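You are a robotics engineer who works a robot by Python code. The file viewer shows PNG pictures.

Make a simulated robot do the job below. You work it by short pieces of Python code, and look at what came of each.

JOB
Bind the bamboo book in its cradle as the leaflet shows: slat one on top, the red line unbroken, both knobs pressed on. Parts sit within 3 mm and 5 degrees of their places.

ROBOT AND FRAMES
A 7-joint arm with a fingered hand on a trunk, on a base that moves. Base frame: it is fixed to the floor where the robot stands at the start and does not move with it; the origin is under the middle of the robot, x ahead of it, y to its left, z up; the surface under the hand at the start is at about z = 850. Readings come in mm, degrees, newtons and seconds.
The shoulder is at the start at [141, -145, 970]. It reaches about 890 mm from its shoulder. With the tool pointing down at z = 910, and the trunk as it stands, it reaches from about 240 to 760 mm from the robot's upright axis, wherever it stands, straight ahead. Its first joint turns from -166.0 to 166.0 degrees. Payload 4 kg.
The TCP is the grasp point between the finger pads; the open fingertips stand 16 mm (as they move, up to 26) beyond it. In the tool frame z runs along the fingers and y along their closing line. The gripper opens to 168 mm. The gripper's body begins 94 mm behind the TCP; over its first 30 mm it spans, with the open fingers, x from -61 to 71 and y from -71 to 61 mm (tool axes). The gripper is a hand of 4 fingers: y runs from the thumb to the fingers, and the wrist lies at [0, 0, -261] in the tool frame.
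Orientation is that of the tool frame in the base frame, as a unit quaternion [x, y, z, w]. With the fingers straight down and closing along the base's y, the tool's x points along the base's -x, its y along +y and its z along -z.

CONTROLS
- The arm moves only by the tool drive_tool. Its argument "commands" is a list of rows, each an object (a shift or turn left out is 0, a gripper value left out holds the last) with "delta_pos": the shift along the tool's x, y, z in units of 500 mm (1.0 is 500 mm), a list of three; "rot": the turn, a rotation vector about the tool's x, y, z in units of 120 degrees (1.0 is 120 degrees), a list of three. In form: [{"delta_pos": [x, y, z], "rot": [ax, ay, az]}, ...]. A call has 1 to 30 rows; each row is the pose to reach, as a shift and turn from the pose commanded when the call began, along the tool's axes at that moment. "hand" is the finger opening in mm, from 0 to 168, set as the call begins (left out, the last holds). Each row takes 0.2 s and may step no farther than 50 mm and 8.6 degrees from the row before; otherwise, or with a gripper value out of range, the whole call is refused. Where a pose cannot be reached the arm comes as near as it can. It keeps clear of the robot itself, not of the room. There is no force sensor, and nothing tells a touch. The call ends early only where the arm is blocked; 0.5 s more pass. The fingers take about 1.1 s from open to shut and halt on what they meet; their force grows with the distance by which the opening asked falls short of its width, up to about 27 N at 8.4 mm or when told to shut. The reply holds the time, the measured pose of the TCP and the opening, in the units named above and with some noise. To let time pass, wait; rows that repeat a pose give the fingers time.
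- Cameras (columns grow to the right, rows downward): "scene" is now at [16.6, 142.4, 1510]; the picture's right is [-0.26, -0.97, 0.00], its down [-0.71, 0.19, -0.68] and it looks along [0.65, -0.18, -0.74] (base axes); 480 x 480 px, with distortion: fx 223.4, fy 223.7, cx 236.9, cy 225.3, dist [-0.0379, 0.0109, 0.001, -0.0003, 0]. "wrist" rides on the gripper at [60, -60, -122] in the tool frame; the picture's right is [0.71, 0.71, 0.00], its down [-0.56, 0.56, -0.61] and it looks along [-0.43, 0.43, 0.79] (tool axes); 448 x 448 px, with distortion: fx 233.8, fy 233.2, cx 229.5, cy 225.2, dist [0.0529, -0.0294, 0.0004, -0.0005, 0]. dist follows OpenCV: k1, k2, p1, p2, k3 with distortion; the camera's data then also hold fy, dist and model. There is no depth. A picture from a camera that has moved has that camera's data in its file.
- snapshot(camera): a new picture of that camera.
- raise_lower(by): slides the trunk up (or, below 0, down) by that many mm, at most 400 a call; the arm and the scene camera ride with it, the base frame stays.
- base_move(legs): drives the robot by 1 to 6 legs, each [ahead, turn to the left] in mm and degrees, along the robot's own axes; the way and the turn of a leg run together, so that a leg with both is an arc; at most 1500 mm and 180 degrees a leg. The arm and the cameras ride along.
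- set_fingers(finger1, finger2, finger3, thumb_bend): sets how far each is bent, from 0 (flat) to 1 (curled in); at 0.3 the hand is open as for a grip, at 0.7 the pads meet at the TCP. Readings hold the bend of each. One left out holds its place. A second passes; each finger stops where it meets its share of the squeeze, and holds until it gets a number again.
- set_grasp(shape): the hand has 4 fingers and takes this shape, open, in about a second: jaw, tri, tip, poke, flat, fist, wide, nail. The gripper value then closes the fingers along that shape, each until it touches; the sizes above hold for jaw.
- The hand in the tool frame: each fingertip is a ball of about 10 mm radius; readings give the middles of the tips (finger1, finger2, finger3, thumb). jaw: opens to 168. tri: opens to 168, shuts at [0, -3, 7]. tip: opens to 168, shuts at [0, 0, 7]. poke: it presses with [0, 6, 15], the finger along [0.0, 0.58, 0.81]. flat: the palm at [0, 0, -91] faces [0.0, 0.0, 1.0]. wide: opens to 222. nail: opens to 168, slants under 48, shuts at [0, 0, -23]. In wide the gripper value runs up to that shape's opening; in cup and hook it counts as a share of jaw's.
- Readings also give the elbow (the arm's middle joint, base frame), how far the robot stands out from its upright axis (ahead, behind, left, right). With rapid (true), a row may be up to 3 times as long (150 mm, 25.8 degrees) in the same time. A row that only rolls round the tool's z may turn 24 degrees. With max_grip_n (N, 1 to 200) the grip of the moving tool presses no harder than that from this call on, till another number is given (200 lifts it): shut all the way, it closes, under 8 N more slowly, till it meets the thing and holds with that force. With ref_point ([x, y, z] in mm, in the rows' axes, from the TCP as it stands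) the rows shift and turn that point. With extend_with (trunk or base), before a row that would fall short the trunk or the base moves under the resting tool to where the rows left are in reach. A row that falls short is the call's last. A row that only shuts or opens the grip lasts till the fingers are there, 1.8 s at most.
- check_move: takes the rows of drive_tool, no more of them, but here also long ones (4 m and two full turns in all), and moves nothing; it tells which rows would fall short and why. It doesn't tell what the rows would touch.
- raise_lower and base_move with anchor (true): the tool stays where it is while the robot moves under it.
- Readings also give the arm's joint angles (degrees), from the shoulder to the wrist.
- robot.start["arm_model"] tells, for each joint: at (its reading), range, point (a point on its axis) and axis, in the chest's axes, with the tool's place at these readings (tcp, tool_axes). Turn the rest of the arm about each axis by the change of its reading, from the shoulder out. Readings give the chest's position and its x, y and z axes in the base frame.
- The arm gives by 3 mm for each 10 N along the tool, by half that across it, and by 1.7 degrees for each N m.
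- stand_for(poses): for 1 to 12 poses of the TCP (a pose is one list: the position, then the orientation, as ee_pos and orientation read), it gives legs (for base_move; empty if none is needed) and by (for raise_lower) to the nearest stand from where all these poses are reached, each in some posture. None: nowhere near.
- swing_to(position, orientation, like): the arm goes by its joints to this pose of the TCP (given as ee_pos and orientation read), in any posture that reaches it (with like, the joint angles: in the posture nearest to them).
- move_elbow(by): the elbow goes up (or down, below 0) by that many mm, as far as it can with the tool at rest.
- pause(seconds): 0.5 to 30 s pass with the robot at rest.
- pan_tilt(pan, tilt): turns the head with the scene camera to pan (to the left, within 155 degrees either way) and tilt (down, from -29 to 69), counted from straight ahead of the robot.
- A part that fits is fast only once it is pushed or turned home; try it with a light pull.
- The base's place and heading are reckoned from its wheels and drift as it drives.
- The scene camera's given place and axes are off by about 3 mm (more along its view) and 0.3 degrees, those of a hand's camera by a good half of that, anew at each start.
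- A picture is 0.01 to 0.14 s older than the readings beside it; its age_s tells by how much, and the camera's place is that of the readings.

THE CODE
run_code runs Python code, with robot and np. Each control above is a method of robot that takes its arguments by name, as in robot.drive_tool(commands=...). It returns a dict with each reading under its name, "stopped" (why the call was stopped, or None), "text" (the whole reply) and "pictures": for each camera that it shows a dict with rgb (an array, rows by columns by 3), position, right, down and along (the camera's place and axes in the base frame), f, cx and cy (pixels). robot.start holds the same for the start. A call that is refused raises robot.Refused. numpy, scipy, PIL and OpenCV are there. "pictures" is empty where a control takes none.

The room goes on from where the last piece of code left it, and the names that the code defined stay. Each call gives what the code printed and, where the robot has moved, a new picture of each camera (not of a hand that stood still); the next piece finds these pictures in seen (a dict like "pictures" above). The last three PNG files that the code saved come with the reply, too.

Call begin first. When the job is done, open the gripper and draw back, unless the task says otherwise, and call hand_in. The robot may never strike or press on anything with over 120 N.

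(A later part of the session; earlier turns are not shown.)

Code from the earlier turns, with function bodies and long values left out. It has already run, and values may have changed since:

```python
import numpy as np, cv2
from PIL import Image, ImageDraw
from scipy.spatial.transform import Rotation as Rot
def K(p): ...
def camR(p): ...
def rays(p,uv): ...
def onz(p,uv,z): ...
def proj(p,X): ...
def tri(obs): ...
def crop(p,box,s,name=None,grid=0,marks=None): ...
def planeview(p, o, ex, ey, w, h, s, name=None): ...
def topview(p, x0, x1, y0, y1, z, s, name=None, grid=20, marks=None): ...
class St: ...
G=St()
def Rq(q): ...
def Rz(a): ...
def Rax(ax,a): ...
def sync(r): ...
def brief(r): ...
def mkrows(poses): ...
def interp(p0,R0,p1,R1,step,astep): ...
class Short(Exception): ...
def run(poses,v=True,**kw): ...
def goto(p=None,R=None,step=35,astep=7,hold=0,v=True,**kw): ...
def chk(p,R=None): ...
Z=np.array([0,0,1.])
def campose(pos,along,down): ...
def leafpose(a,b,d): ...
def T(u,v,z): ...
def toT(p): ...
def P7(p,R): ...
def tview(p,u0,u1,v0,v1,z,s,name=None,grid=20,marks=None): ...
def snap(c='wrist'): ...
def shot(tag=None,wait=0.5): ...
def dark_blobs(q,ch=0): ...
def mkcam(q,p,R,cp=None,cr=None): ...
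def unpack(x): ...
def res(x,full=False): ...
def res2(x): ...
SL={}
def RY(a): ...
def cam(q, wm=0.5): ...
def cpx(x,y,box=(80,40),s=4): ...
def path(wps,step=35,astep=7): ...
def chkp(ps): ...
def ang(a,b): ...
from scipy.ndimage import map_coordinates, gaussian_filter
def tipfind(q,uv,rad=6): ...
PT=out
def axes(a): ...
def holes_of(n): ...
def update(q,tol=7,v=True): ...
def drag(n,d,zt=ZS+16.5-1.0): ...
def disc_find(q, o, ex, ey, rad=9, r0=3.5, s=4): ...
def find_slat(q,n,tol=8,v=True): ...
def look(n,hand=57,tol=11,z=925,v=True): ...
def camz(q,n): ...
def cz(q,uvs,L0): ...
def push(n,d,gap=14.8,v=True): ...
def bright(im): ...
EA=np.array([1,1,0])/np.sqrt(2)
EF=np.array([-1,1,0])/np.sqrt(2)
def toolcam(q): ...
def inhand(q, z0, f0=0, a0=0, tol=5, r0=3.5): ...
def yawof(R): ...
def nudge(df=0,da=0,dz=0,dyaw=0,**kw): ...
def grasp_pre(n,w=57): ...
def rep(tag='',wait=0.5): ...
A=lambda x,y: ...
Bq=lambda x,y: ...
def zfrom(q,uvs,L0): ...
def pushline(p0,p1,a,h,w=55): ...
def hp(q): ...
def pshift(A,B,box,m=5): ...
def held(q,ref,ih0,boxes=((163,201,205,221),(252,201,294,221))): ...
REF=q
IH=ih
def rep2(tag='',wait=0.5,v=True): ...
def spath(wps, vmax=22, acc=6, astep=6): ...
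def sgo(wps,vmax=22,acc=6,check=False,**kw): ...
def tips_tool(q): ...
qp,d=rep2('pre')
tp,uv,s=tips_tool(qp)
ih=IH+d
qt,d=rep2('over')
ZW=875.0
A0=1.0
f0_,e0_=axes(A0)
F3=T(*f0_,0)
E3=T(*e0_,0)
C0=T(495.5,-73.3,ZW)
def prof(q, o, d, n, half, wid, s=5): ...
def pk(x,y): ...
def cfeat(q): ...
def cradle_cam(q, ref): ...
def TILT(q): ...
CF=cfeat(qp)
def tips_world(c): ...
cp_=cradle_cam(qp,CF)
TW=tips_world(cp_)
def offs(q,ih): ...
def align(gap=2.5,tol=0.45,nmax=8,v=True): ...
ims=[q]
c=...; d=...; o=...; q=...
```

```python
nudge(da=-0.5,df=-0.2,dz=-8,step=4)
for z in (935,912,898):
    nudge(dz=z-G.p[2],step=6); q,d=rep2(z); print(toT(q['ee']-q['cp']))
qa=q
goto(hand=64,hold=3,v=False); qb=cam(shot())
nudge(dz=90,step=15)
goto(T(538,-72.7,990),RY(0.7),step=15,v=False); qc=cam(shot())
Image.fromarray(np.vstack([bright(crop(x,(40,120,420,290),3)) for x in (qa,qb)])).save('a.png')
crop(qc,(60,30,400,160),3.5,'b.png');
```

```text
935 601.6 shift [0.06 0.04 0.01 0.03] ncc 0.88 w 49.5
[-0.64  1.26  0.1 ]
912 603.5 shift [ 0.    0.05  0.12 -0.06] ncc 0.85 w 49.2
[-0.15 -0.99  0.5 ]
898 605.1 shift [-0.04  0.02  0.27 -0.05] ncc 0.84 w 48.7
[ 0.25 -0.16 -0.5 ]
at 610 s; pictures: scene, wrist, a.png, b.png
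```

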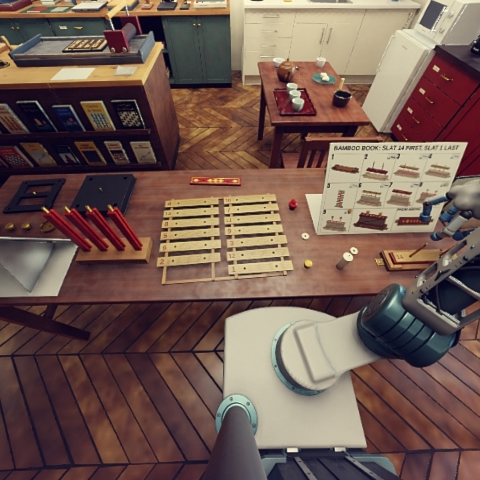

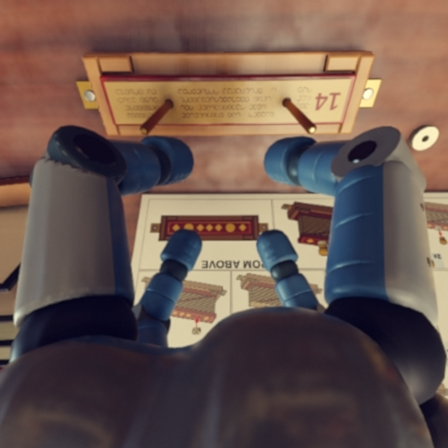

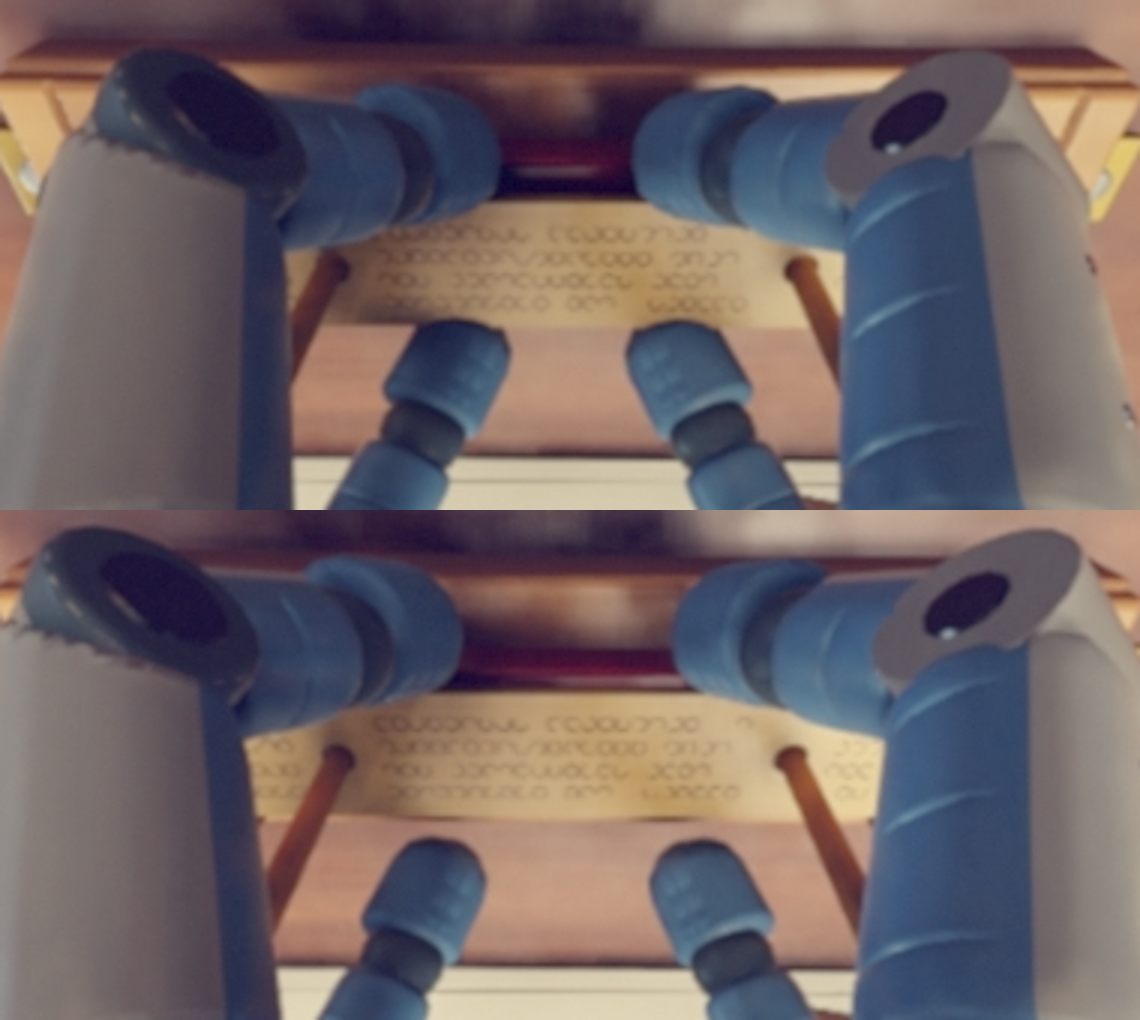

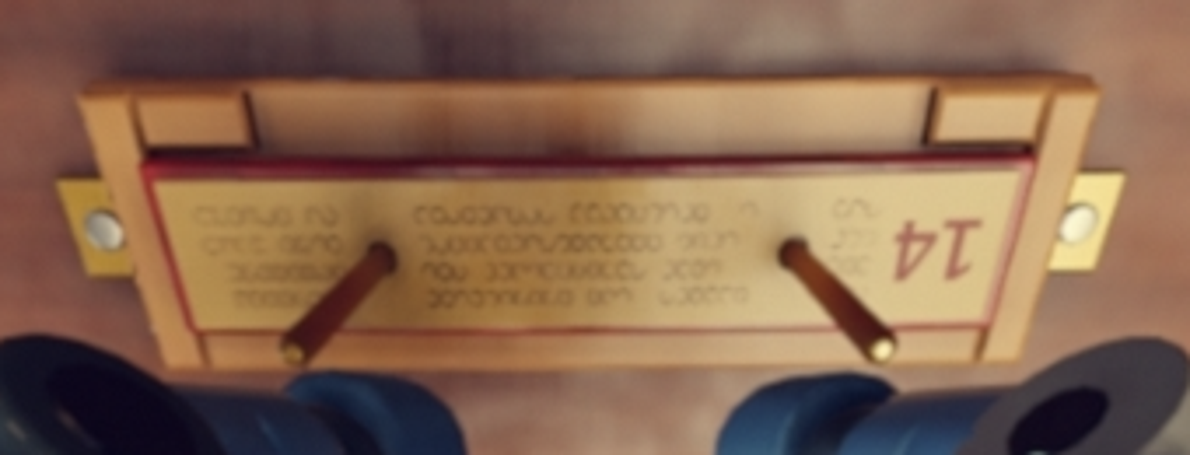

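```python
goto(T(480,-72,1010),RY(1),hand=168,v=False)
def frontpose(el,dist,zt=890,v=-72.5):
    al=F3*np.cos(np.radians(el))-Z*np.sin(np.radians(el))
    return campose(T(479,v,zt)-al*dist,al,Z)
p,R=frontpose(35,215); print(toT(p),chk(p,R))
```

```text
[419.91 -73.6  921.72] every row is in reach
fingertips at the last pose, as now bent (base frame): [[346.0, -104.0, 896.0], [464.0, -133.0, 934.0], [433.0, -258.0, 934.0], [314.0, -228.0, 896.0]]
at 611 s; pictures: scene, wrist
```

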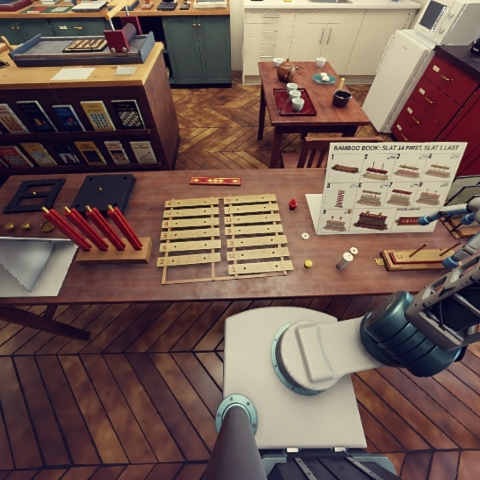

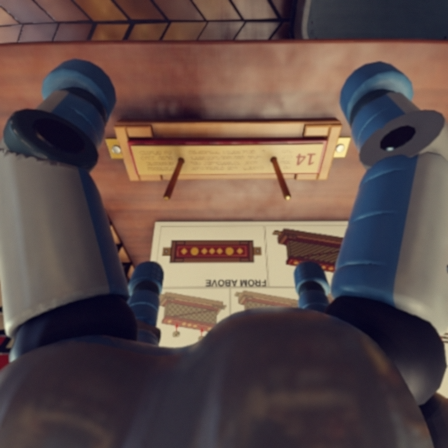

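```python
def frontview(zt=890,name='a.png',el=33,dist=250):
    p,R=frontpose(el,dist,zt); t=toT(p)
    ps=spath([(T(t[0],t[1],max(1000,t[2]+30)),R),(p,R)],25); print(chkp(ps)); run(ps,v=False)
    q=cam(shot())
    im=planeview(q,T(479,-72.5,1005)+E3*125,-E3,-Z,250,150,5)
    Image.fromarray(bright(im)).save(name)
    nudge(dz=max(1005-t[2],30),step=25)
    return q
q=frontview()
im=np.array(crop(q,(110,200,350,250),5)); Image.fromarray(np.clip((im/255.)**0.45*255,0,255).astype(np.uint8)[::-1,::-1]).save('b.png')
```

```text
every row is in reach
at 615 s; pictures: scene, wrist, a.png, b.png
```

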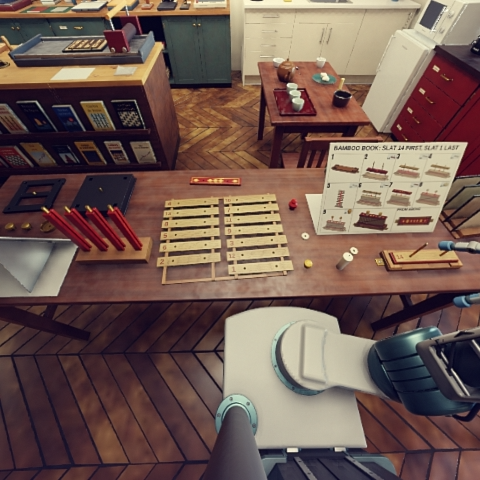

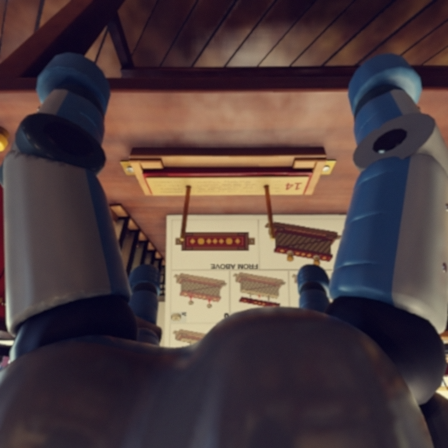

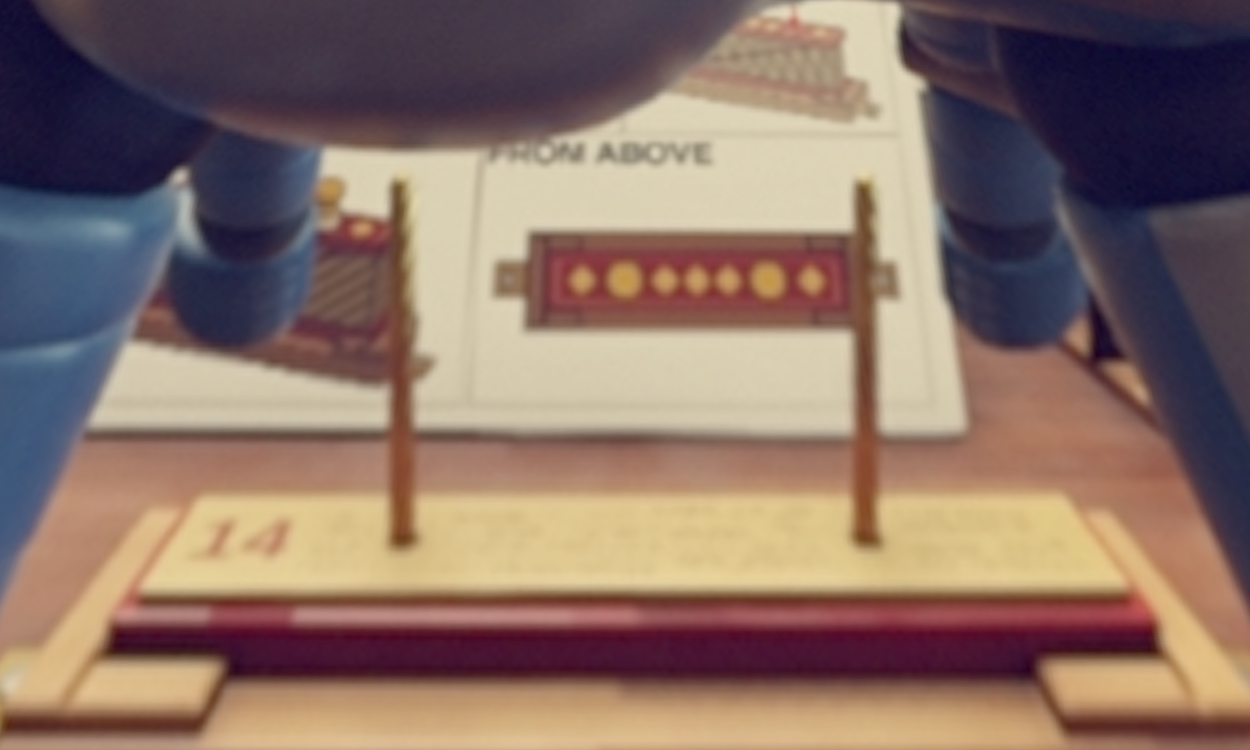

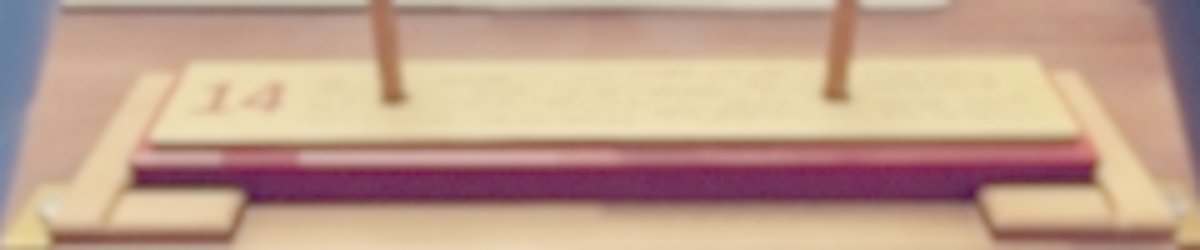

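```python
im=planeview(q,T(479,-72.5,895)+E3*110,-E3,-Z,220,22,6).astype(float)
im2=cv2.resize(np.clip((im/255.)**0.8*300,0,255).astype(np.uint8),None,fx=1,fy=4,interpolation=cv2.INTER_CUBIC); Image.fromarray(im2).save('a.png')
g=im[:,300:1000,1].mean(1); print(g[::3].round(0))
j=np.argmin(np.gradient(g)[20:70])+20; print(j)
for dj in (0,4,8):
    row=im[j+dj-1:j+dj+2].mean(0); print(dj,(row[:,0]/row[:,1])[60:1260].reshape(-1,40).mean(1).round(2))
```

```text
[172. 175. 176. 177. 178. 178. 179. 180. 181. 184. 187. 187. 186. 180. 164. 145. 118.  88.  64.  43.  33.  34.  41.  53.  66.  77.  81.  79.  70.  56.  40.
  26.  13.   7.   5.   4.   4.   6.   6.   7.   7.   7.   7.   7.]
49
0 [1.48 1.21 1.22 1.26 1.27 1.25 1.27 1.3  1.32 1.34 1.3  1.32 1.32 1.31 1.31 1.29 1.28 1.29 1.28 1.29 1.29 1.3  1.32 1.33 1.32 1.32 1.33 1.35 1.35 1.41]
4 [1.63 1.31 1.33 1.4  1.41 1.36 1.39 1.42 1.46 1.51 1.45 1.5  1.55 1.57 1.57 1.51 1.48 1.49 1.5  1.51 1.52 1.53 1.56 1.57 1.56 1.56 1.58 1.63 1.64 1.73]
8 [1.89 1.57 1.65 1.82 1.76 1.62 1.68 1.73 1.81 1.9  1.82 1.95 2.11 2.24 2.26 2.04 1.95 2.   2.03 2.04 2.02 2.02 2.03 2.01 1.97 1.99 2.04 2.11 2.15 2.3 ]
at 615 s; pictures: a.png
```

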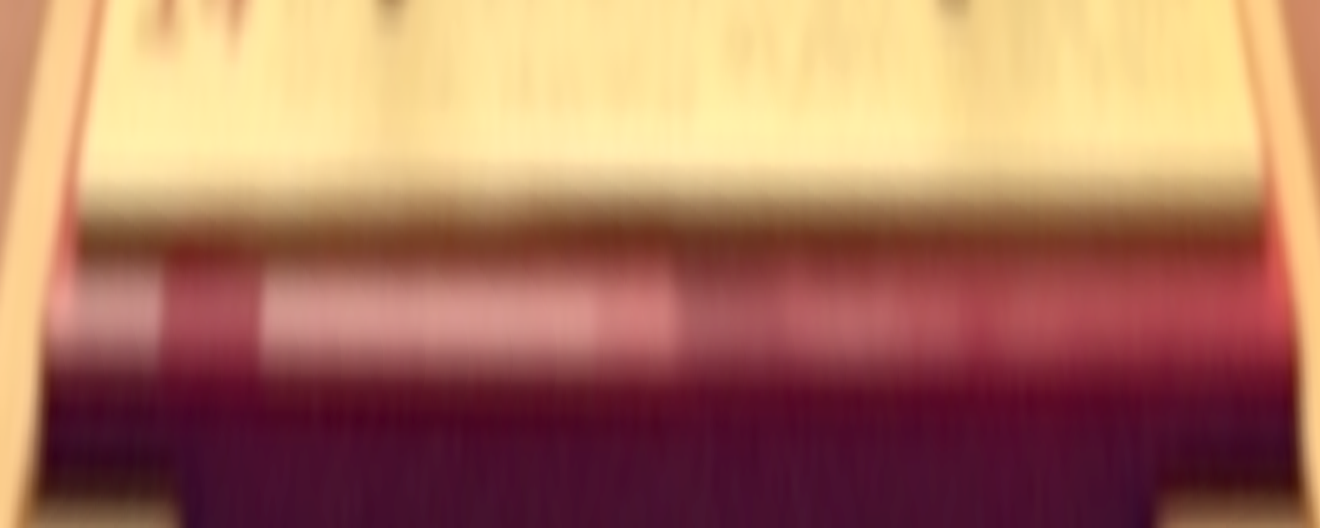

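```python
goto(T(480,-60,1030),RY(0),hand=70,v=False)
sgo([(T(580,220,1100),RY(0)),(T(600,400,1100),RY(0)),(T(620,520,1000),RY(0))],vmax=35,acc=12)
sgo([(T(560,500,900),RY(4))],vmax=30,acc=12,hand=168); qa=cam(shot())
sgo([(T(620,520,960),RY(60)),(T(660,520,940),RY(160)),(T(660,520,897),RY(160))],vmax=30,acc=12,check=True); qb=cam(shot()); print(G.r['joint angles'])
Image.fromarray(bright(crop(qa,(100,120,360,310),5))).save('a.png');Image.fromarray(bright(crop(qb,(100,120,360,310),5))).save('b.png')
```

```text
[25.9, -66.2, 16.6, 108.2, -0.1, 55.3, -164.7]
at 630 s; pictures: scene, wrist, a.png, b.png
```

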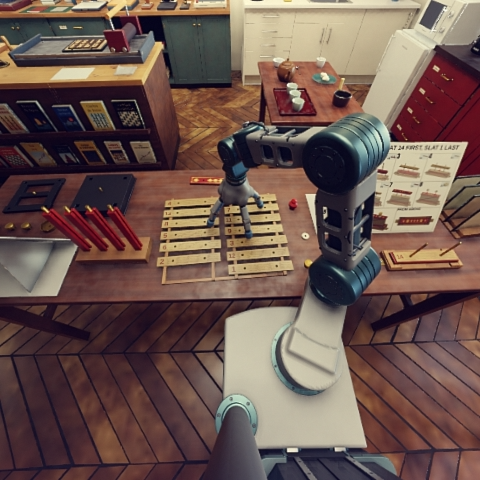

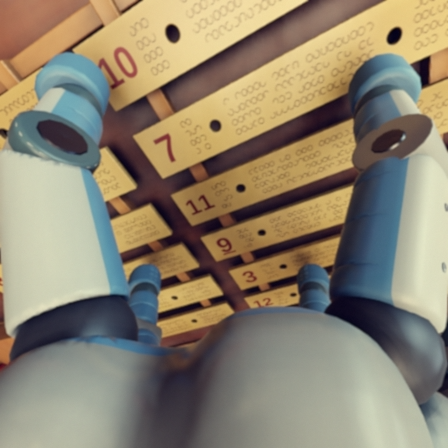

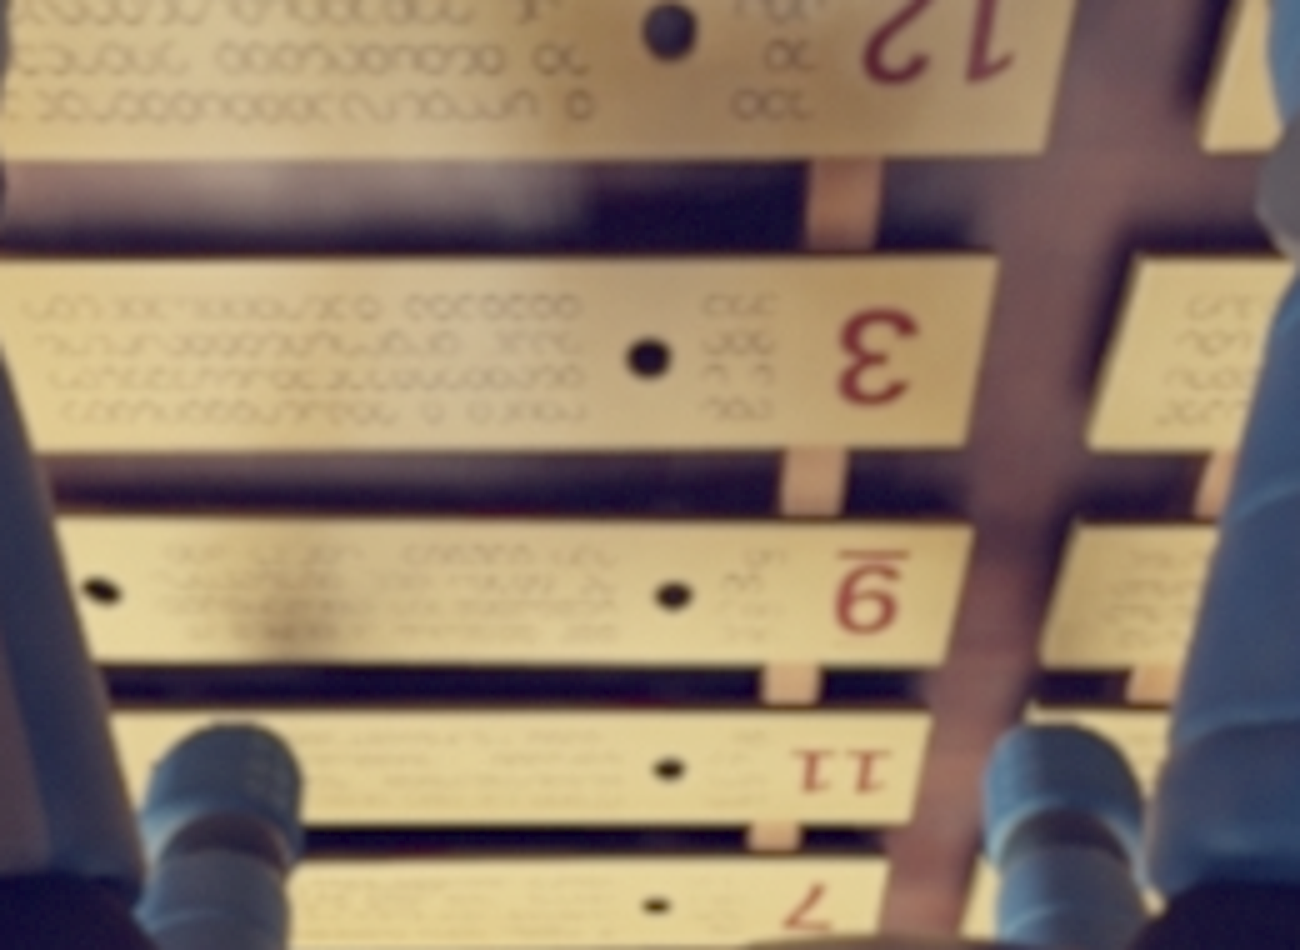

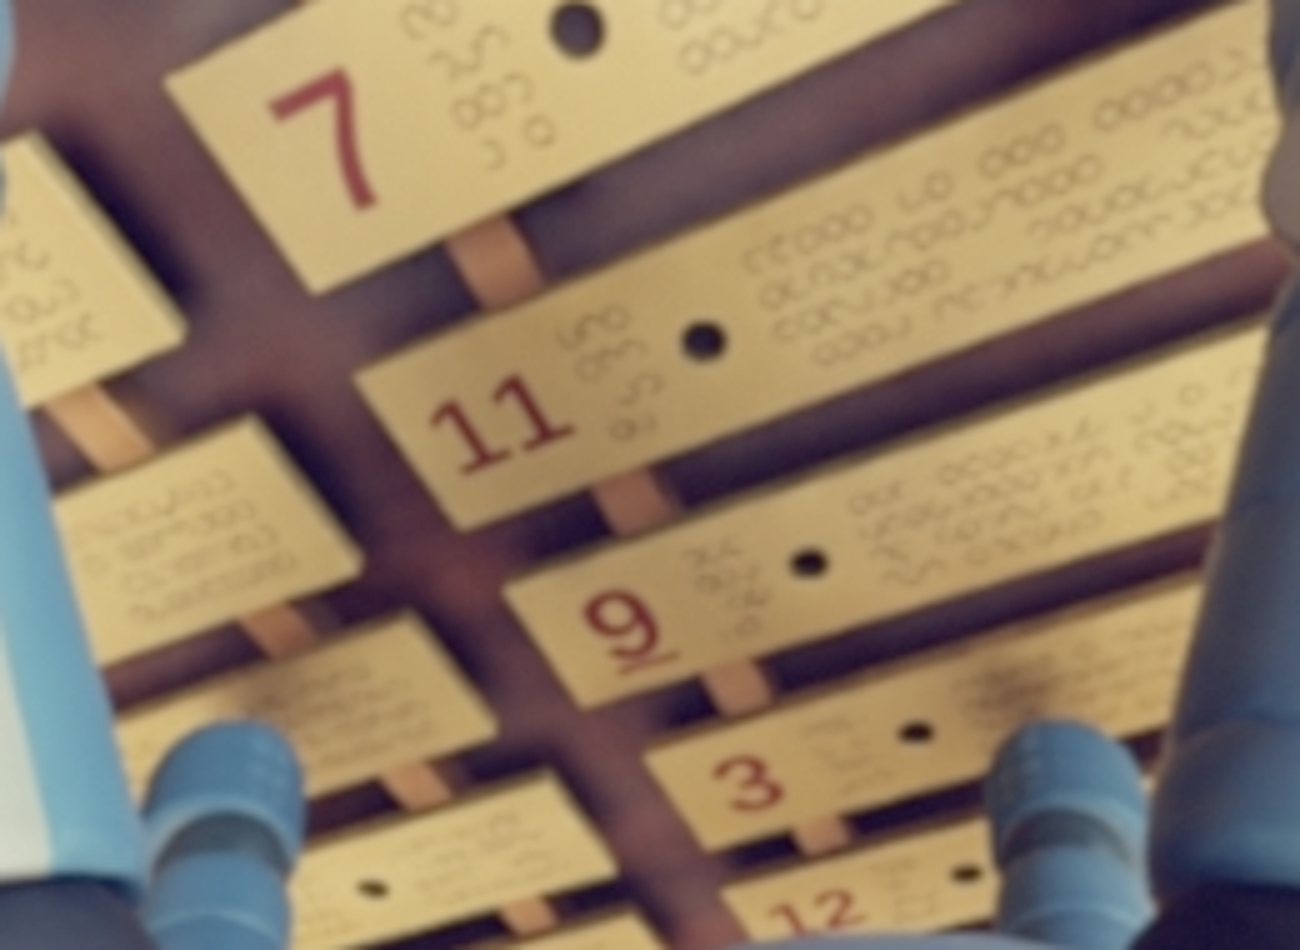

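```python
del SL[14]
SL[2]=(np.array([502.9,670.]),4.6)
COL=[[2,6,5,8,13,4],[1,12,3,9,11,7,10]]
def gaps(n):
    col=[c for c in COL if n in c][0]; col=[m for m in col if m in SL]; i=col.index(n); c,a=SL[n]; f,e=axes(a); out=[]
    for s,j in ((-1,i-1),(1,i+1)):
        if 0<=j<len(col):
            c2,a2=SL[col[j]]; f2=axes(a2)[0]
            out.append(min(abs((c2-(c+k*e))@f2)-32 for k in (-27,27)))
        else: out.append(99)
    return np.array(out)
def push(n,d):
    c,a=SL[n]; f=axes(a)[0]; s=np.sign(d); lat=26.2
    gap=gaps(n)[0 if s>0 else 1]
    h=max(np.sqrt(max(9.5**2-(gap/2)**2,0))+0.1,3.0); he=np.sqrt(9.5**2-h*h); gp=min(gap/2,he+3)
    p0=c-s*(16+gp)*f+s*lat*f; p1=c+d*f-s*(16+he-0.7)*f+s*lat*f
    qb=pushline(p0,p1,a,h)
    SL[n]=(c+0.8*d*f,a); q,ok=look(n,tol=12)
    print(' pushed',n,'by %.1f of %.1f'%((SL[n][0]-c)@f,d),'gaps',gaps(n))
    if not ok: raise Exception('slat not found')
sgo([(T(660,540,950),RY(160)),(T(700,640,950),RY(4))],vmax=30,acc=12,hand=57)
for n in (8,13,4): look(n)
push(4,18)
print(gaps(13))
```

```text
slat 8 [646.8  681.17] moved [-1.3   0.34] ang 3.32 (3.24) L 99.87 r 3.36
 slat 13 [693.95 682.76] moved [-1.1  -0.49] ang 3.92 (3.90) L 100.02 r 3.35
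 slat 4 [740.04 686.33] moved [-2.19  0.44] ang 3.71 (3.55) L 99.84 r 3.36
 slat 4 [755.11 685.82] moved [ 0.7  -1.44] ang 2.77 (3.71) L 100.00 r 3.38
 pushed 4 by 15.0 of 18.0 gaps [28.69 99.  ]
[14.88 28.7 ]
at 649 s; pictures: scene, wrist
```

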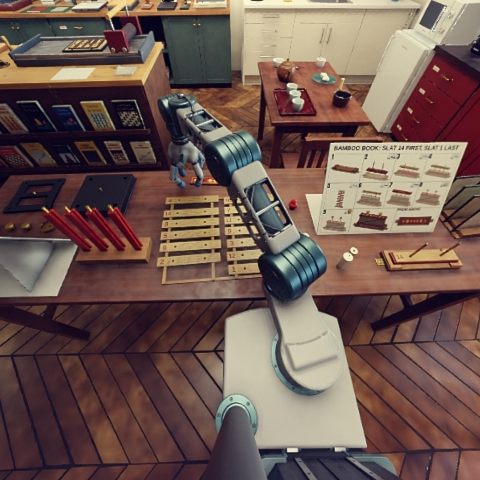

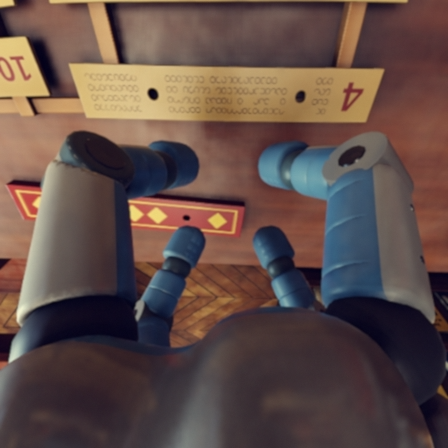

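```python
push(4,6)
g=gaps(13); print(g)
push(13,(g[1]-g[0])/2+2)
```

```text
slat 4 [761.02 686.65] moved [1.11 0.59] ang 2.51 (2.77) L 99.91 r 3.51
 pushed 4 by 5.9 of 6.0 gaps [34.51 99.  ]
[14.88 34.51]
 slat 13 [703.01 683.63] moved [-0.37  0.22] ang 3.47 (3.92) L 99.60 r 3.36
 pushed 13 by 9.1 of 11.8 gaps [24.18 25.63]
at 666 s; pictures: scene, wrist
```

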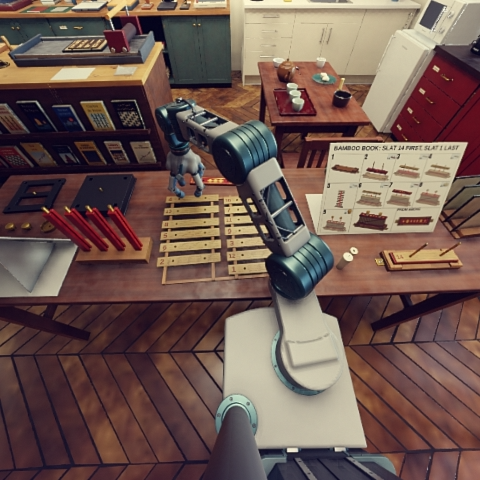

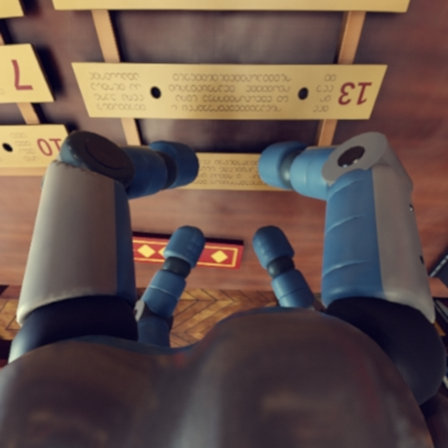

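```python
def pick(n,zt=3.9):
    global REF,IH
    assert gaps(n).min()>22, gaps(n)
    w=57 if gaps(n).min()<27 else 60
    q,ih=grasp_pre(n,w)
    nudge(ih[0]*0.5,0,-(ih[2]-zt-0.3),step=3.5,hold=1)
    for i in range(6):
        q=cam(shot()); ih,info=inhand(q,zt)
        if min(info[0],info[3])<0.6: raise Exception('holes not seen')
        if -0.35<ih[2]-zt<0.3 and abs(ih[1])<1.5 and abs(ih[0])<1.5: break
        nudge(ih[0]*0.6,ih[1]*0.6,-(ih[2]-zt)*0.9,step=3)
    print(' depth',ih,i)
    goto(hand=0,max_grip_n=7,hold=5,v=False)
    nudge(dz=3,step=3)
    q=cam(shot()); ih,info=inhand(q,3.2); print(' gripped',ih,'w',q['w'],info[[0,3]])
    REF=q; IH=ih
    if not(2.3<ih[2]<3.8 and 46<q['w']<52 and abs(ih[3])<1.5 and abs(ih[0])<1.5): raise Exception('odd grip')
    nudge(dz=16,step=6); rep2(' lifted',1)
    del SL[n]
pick(13)
def carry():
    t=toT(G.p)
    sgo([(T(t[0],t[1],930),G.R),(T(620,max(t[1]-60,450),1010),RY(1)),(T(605,400,1100),RY(1))],check=True); rep2(' mid')
    sgo([(T(580,220,1100),RY(1)),(T(560,0,1050),RY(1)),(T(538,-72.7,990),RY(0.9)),(T(538,-72.7,983),RY(0.9))],check=True)
    return rep2(' arrived')
carry();
```

```text
pre [-0.58  0.23 15.06 -0.3 ] [1.8  3.27 0.16 1.1  3.05 0.19]
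 depth [-1.04  0.44  3.78 -0.34] 0
 gripped [ 0.02 -0.15  3.01 -0.02] w 48.4 [1.88 1.69]
 lifted 675.5 shift [ 0.02  0.    0.   -0.02] ncc 0.99 w 48.4
 mid 680.9 shift [ 0.09  0.01 -0.04 -0.06] ncc 0.91 w 48.4
 arrived 687.3 shift [ 0.15 -0.08 -0.05 -0.12] ncc 0.86 w 48.4
at 687 s; pictures: scene, wrist
```

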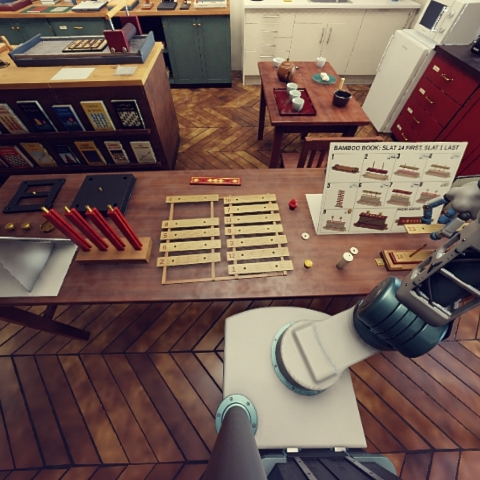

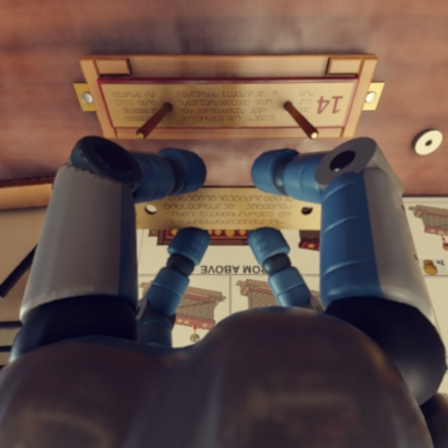

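```python
BIAS=E3*(-0.5)
def prelook():
    global TW
    q,d=rep2(v=False); c=cradle_cam(q,CF); W_=tips_world(c); t=toT(W_); print(' tips',t.ravel(),'res %.2f'%c['fres'])
    ok=abs(t[:,2].mean()-965.8)<1.3 and abs(t[:,0].mean()-495.2)<1.8 and abs(t[:,1].mean()+72.7)<2 and abs(ang(*t)-1)<0.9 and c['fres']<0.6
    if not ok:
        crop(q,(110,100,350,160),5,'a.png',marks=proj(c,W_)); raise Exception('tips odd')
    TW=W_+BIAS
    return q,d
def thread(ztop,t=4):
    q,d=prelook(); ims=[np.array(crop(q,(110,105,350,145),3.5,marks=proj(cradle_cam(q,CF),TW)))]
    o,c=offs(q,IH+d); nudge(o[0],o[1],0,o[3],step=9)
    q,o,d0=align(v=False); print(' aligned',o)
    if np.hypot(o[0],o[1])>0.9 or abs(o[3])>0.6: raise Exception('not aligned')
    for i in range(4):
        nudge(dz=-2.5,step=2.5); q,d=rep2(v=False); o,c=offs(q,IH+d)
        if d[2]-d0[2]<-0.7 or np.hypot(*(d-d0)[:2])>0.8: print(o,d); raise Exception('slat pushed')
    print(' through',o,'held',d)
    ims.append(np.array(crop(q,(110,190,350,230),3.5)))
    if o[2]>-5.5: raise Exception('not through')
    zrel=ztop+7.3+7.5
    if G.p[2]>zrel+30:
        nudge(o[0]*0.7,o[1]*0.7,-(G.p[2]-zrel)/2,step=6); rep2(v=False)
    nudge(dz=min(zrel-G.p[2],0),step=6); q,d=rep2(' low')
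    goto(hand=64,hold=3,v=False)
    nudge(dz=992-G.p[2],step=18)
    goto(T(540,-72.7,995),RY(0.9),step=20,v=False); q=cam(shot())
    ims.append(np.array(crop(q,(50,40,410,140),7/3)))
    Image.fromarray(np.vstack(ims)).save('t.png'); return q
q=thread(885.5)
```

```text
tips [ 495.13  -23.65  965.34  497.05 -123.63  965.34] res 0.08
 aligned [-0.16  0.08  3.46  0.31]
 through [-0.91  0.33 -6.14  0.34] held [ 0.15 -0.06 -0.13 -0.13]
 low 700.5 shift [ 0.16 -0.04 -0.05 -0.13] ncc 0.85 w 48.4
at 705 s; pictures: scene, wrist, t.png
```

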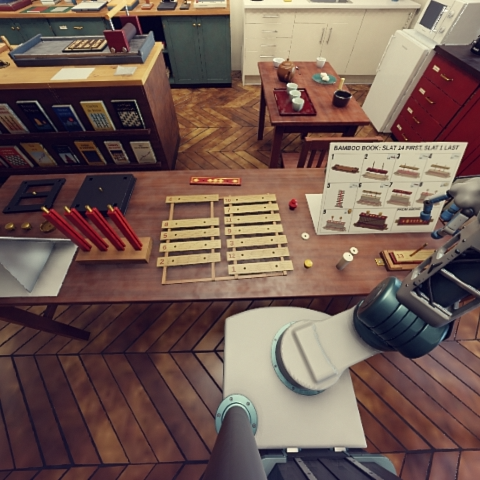

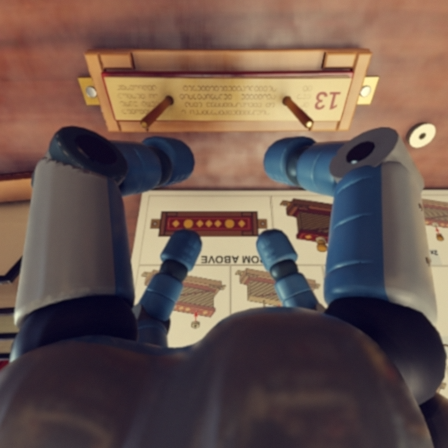

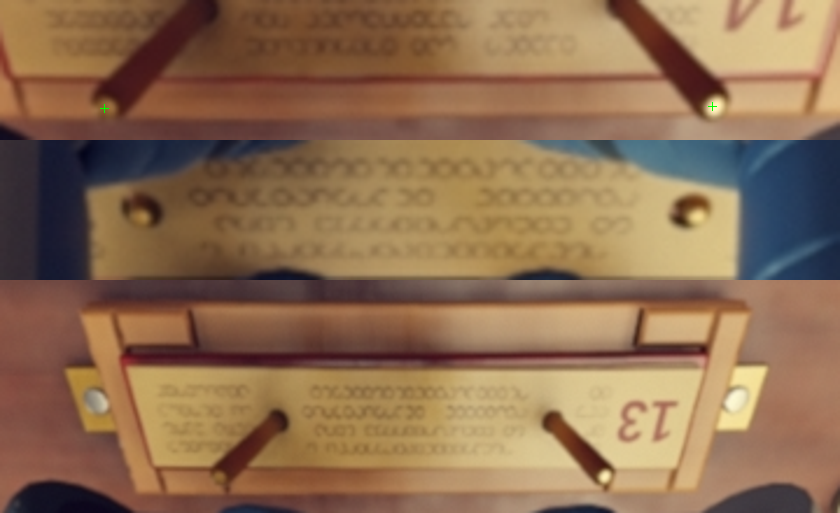

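```python
BIAS=E3*(-0.2)
def back(v=480):
    sgo([(T(560,0,1050),RY(1)),(T(580,220,1100),RY(1)),(T(605,400,1100),RY(1)),(T(640,v,980),RY(4))],vmax=35,acc=12,hand=57)
back(460); print(G.r['joint angles'])
for u in (577,530,500,476,450):
    print(u,chkp(spath([(T(u,447,925),RY(4)),(T(u,447,870),RY(4))],25,10)))
```

```text
[14.4, -45.4, -6.6, 118.5, 0.8, 68.0, -19.0]
577 every row is in reach
530 every row is in reach
500 every row is in reach
476 every row is in reach
450 every row is in reach
at 710 s; pictures: scene, wrist
```

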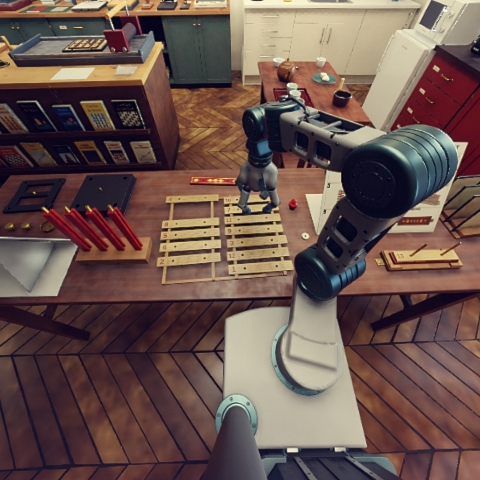

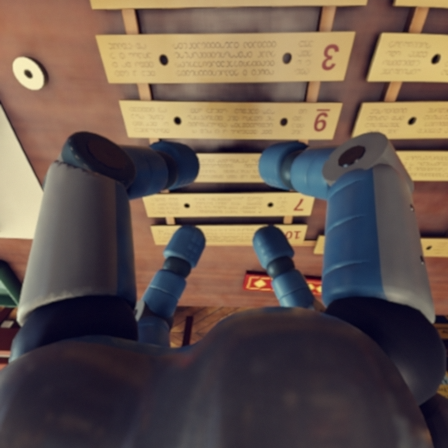

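```python
for n in (3,12,1): look(n); print(G.r['joint angles'])
push(1,-20); print(G.r['joint angles'])
```

```text
slat 3 [568.41 451.16] moved [-0.83  0.49] ang 4.55 (4.54) L 99.65 r 3.44
[15.2, -47.1, -5.4, 128.7, 0.5, 56.6, -18.2]
 slat 12 [520.84 449.76] moved [-1.39 -0.44] ang 4.53 (4.58) L 99.76 r 3.42
[14.1, -51.7, -14.2, 137.4, 0.5, 56.8, -12.6]
 slat 1 [474.87 444.2 ] moved [-0.57 -0.65] ang 3.89 (3.97) L 100.07 r 3.40
[18.6, -65.0, -20.6, 142.8, 0.1, 58.0, -2.9]
 slat 1 [455.51 443.31] moved [-3.4   0.19] ang 4.70 (3.89) L 99.98 r 3.39
 pushed 1 by -19.4 of -20.0 gaps [99.   33.56]
[49.4, -100.7, -3.6, 127.1, 0.1, 56.8, 1.9]
at 723 s; pictures: scene, wrist
```

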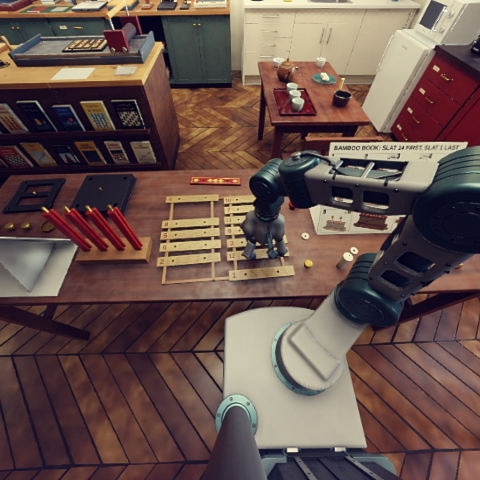

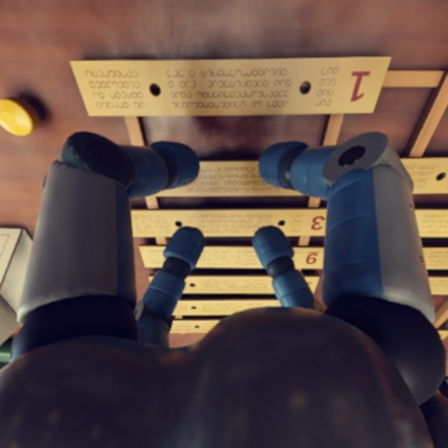

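```python
look(12); g=gaps(12); print(g)
push(12,(g[1]-g[0])/2-0.5)
g=gaps(12)
if g.min()<22.5:
    push(12,(g[1]-g[0])/2*1.3)
pick(12); print(G.r['joint angles'])
carry(); print(G.r['joint angles'])
```

```text
slat 12 [521.44 450.88] moved [0.6  1.12] ang 4.54 (4.53) L 99.90 r 3.46
[34.25 14.84]
 slat 12 [514.89 449.49] moved [ 1.59 -0.75] ang 5.22 (4.54) L 100.12 r 3.45
 pushed 12 by -6.6 of -10.2 gaps [27.44 21.17]
 slat 12 [512.35 449.75] moved [0.7  0.56] ang 5.42 (5.22) L 99.56 r 3.45
 pushed 12 by -2.5 of -4.1 gaps [24.83 23.59]
 pre [-0.78 -0.8  15.6   0.02] [0.88 3.03 0.31 0.5  2.74 0.47]
 pre [-0.3   0.05 15.2  -0.13] [1.12 3.23 0.13 0.96 3.1  0.22]
 depth [-0.72 -0.09  3.86 -0.2 ] 1
 gripped [ 0.36 -0.55  3.03  0.74] w 48.5 [1.49 1.67]
 lifted 751.2 shift [ 0.02  0.01 -0.03 -0.05] ncc 0.99 w 48.5
[44.1, -96.8, -3.0, 134.4, 0.4, 48.6, 1.6]
 mid 755.4 shift [-0.04  0.09 -0.02 -0.25] ncc 0.87 w 47.1
 arrived 761.8 shift [-0.03  0.05 -0.06 -0.2 ] ncc 0.89 w 47.0
[88.7, -48.0, 18.4, 87.5, 0.4, 74.2, -87.5]
at 762 s; pictures: scene, wrist
```

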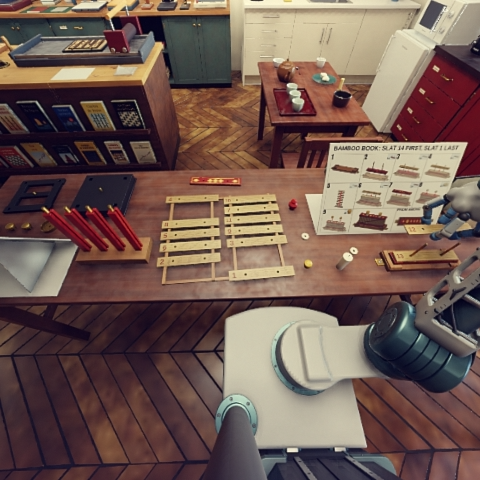

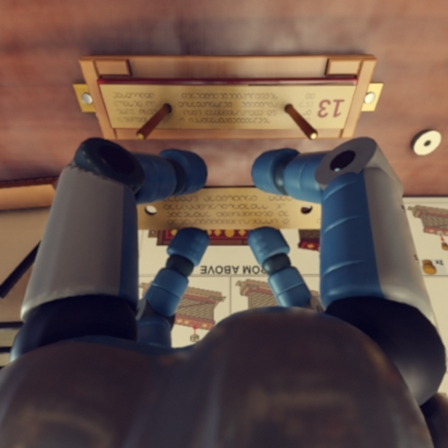

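```python
q=thread(889.5)
goto(T(480,-72,1010),RY(1),hand=168,v=False)
q=frontview(895)
```

```text
tips [ 494.82  -23.52  965.36  496.96 -123.49  965.36] res 0.02
 aligned [ 0.18 -0.31  2.31  0.22]
 through [ 0.37 -0.64 -7.22  0.31] held [-0.12  0.03 -0.06 -0.21]
 low 782.2 shift [-0.12  0.05 -0.01 -0.05] ncc 0.83 w 47.2
every row is in reach
at 792 s; pictures: scene, wrist, t.png, a.png
```

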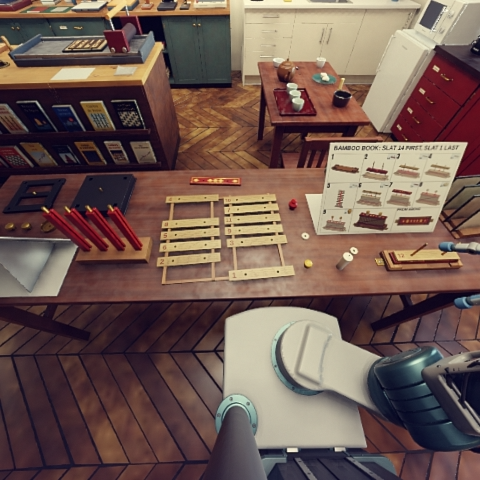

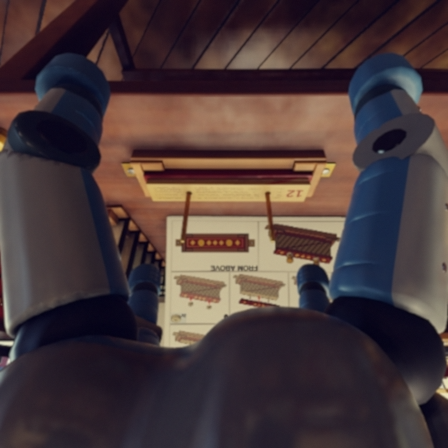

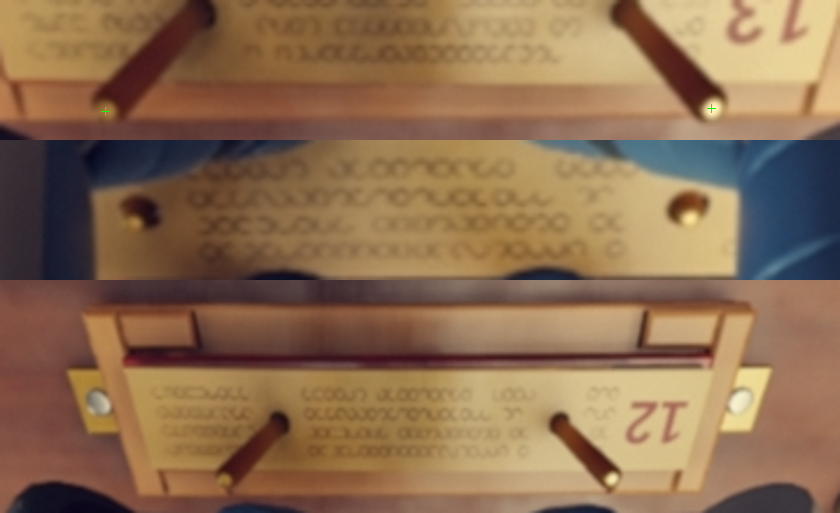

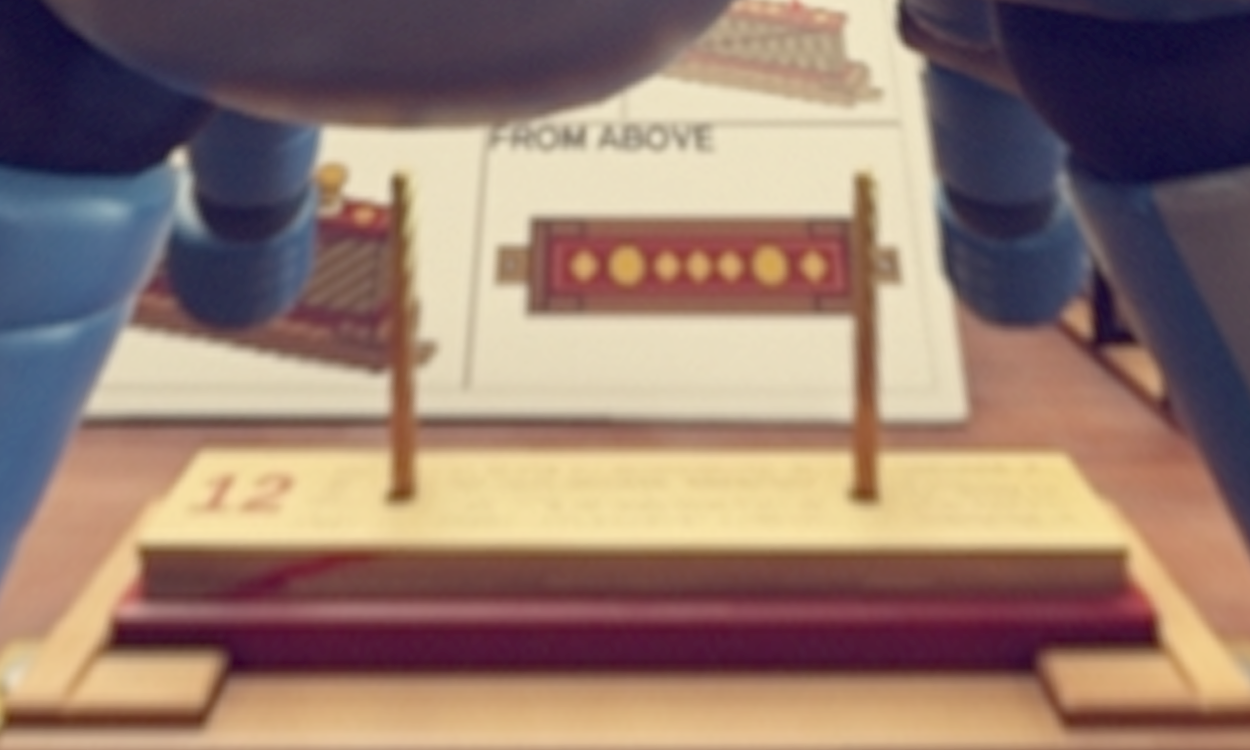

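```python
def centre(n):
    for i in range(3):
        g=gaps(n)
        if g.min()>=23.3: return
        d=(g[1]-g[0])/2; d=np.clip(d,-(26-g[1]),26-g[0])
        push(n,d+np.sign(d)*2)
goto(T(480,-60,1030),RY(0),hand=57,v=False)
back(460)
for n in (7,11,9,3): look(n,v=False)
push(3,-38); push(9,-23); centre(11)
pick(11); carry();
q=thread(893.5)
```

```text
slat 3 [534.35 448.06] moved [-4.05 -0.73] ang 4.81 (4.37) L 100.22 r 3.46
 pushed 3 by -34.5 of -38.0 gaps [46.92 48.15]
 slat 9 [594.65 458.62] moved [-1.7   1.05] ang 3.16 (3.34) L 99.94 r 3.44
 pushed 9 by -20.0 of -23.0 gaps [28.19 34.69]
 slat 11 [650.24 461.83] moved [-1.92  0.47] ang 3.25 (3.81) L 100.23 r 3.45
 pushed 11 by -11.3 of -11.8 gaps [23.64 26.17]
 pre [-0.05  0.05 15.57  0.33] [1.73 3.25 0.1  1.52 3.19 0.16]
 depth [-0.48 -0.28  3.74  0.21] 2
 gripped [0.27 0.09 3.03 0.73] w 48.5 [1.76 2.09]
 lifted 842.3 shift [-0.2   0.03  0.15 -0.53] ncc 0.87 w 47.0
 mid 846.1 shift [-0.42  0.08  0.35 -0.02] ncc 0.83 w 46.8
 arrived 852.5 shift [-0.04  0.   -0.22 -0.49] ncc 0.83 w 47.4
 tips [ 495.13  -23.73  965.59  497.29 -123.71  965.59] res 0.18
 aligned [-0.3  -0.21  1.47 -0.23]
 through [ 0.26 -0.67 -8.35 -0.35] held [-0.    0.05 -0.14 -0.01]
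 low 865.5 shift [-0.11  0.06 -0.23 -0.34] ncc 0.73 w 47.5
at 870 s; pictures: scene, wrist, t.png
```

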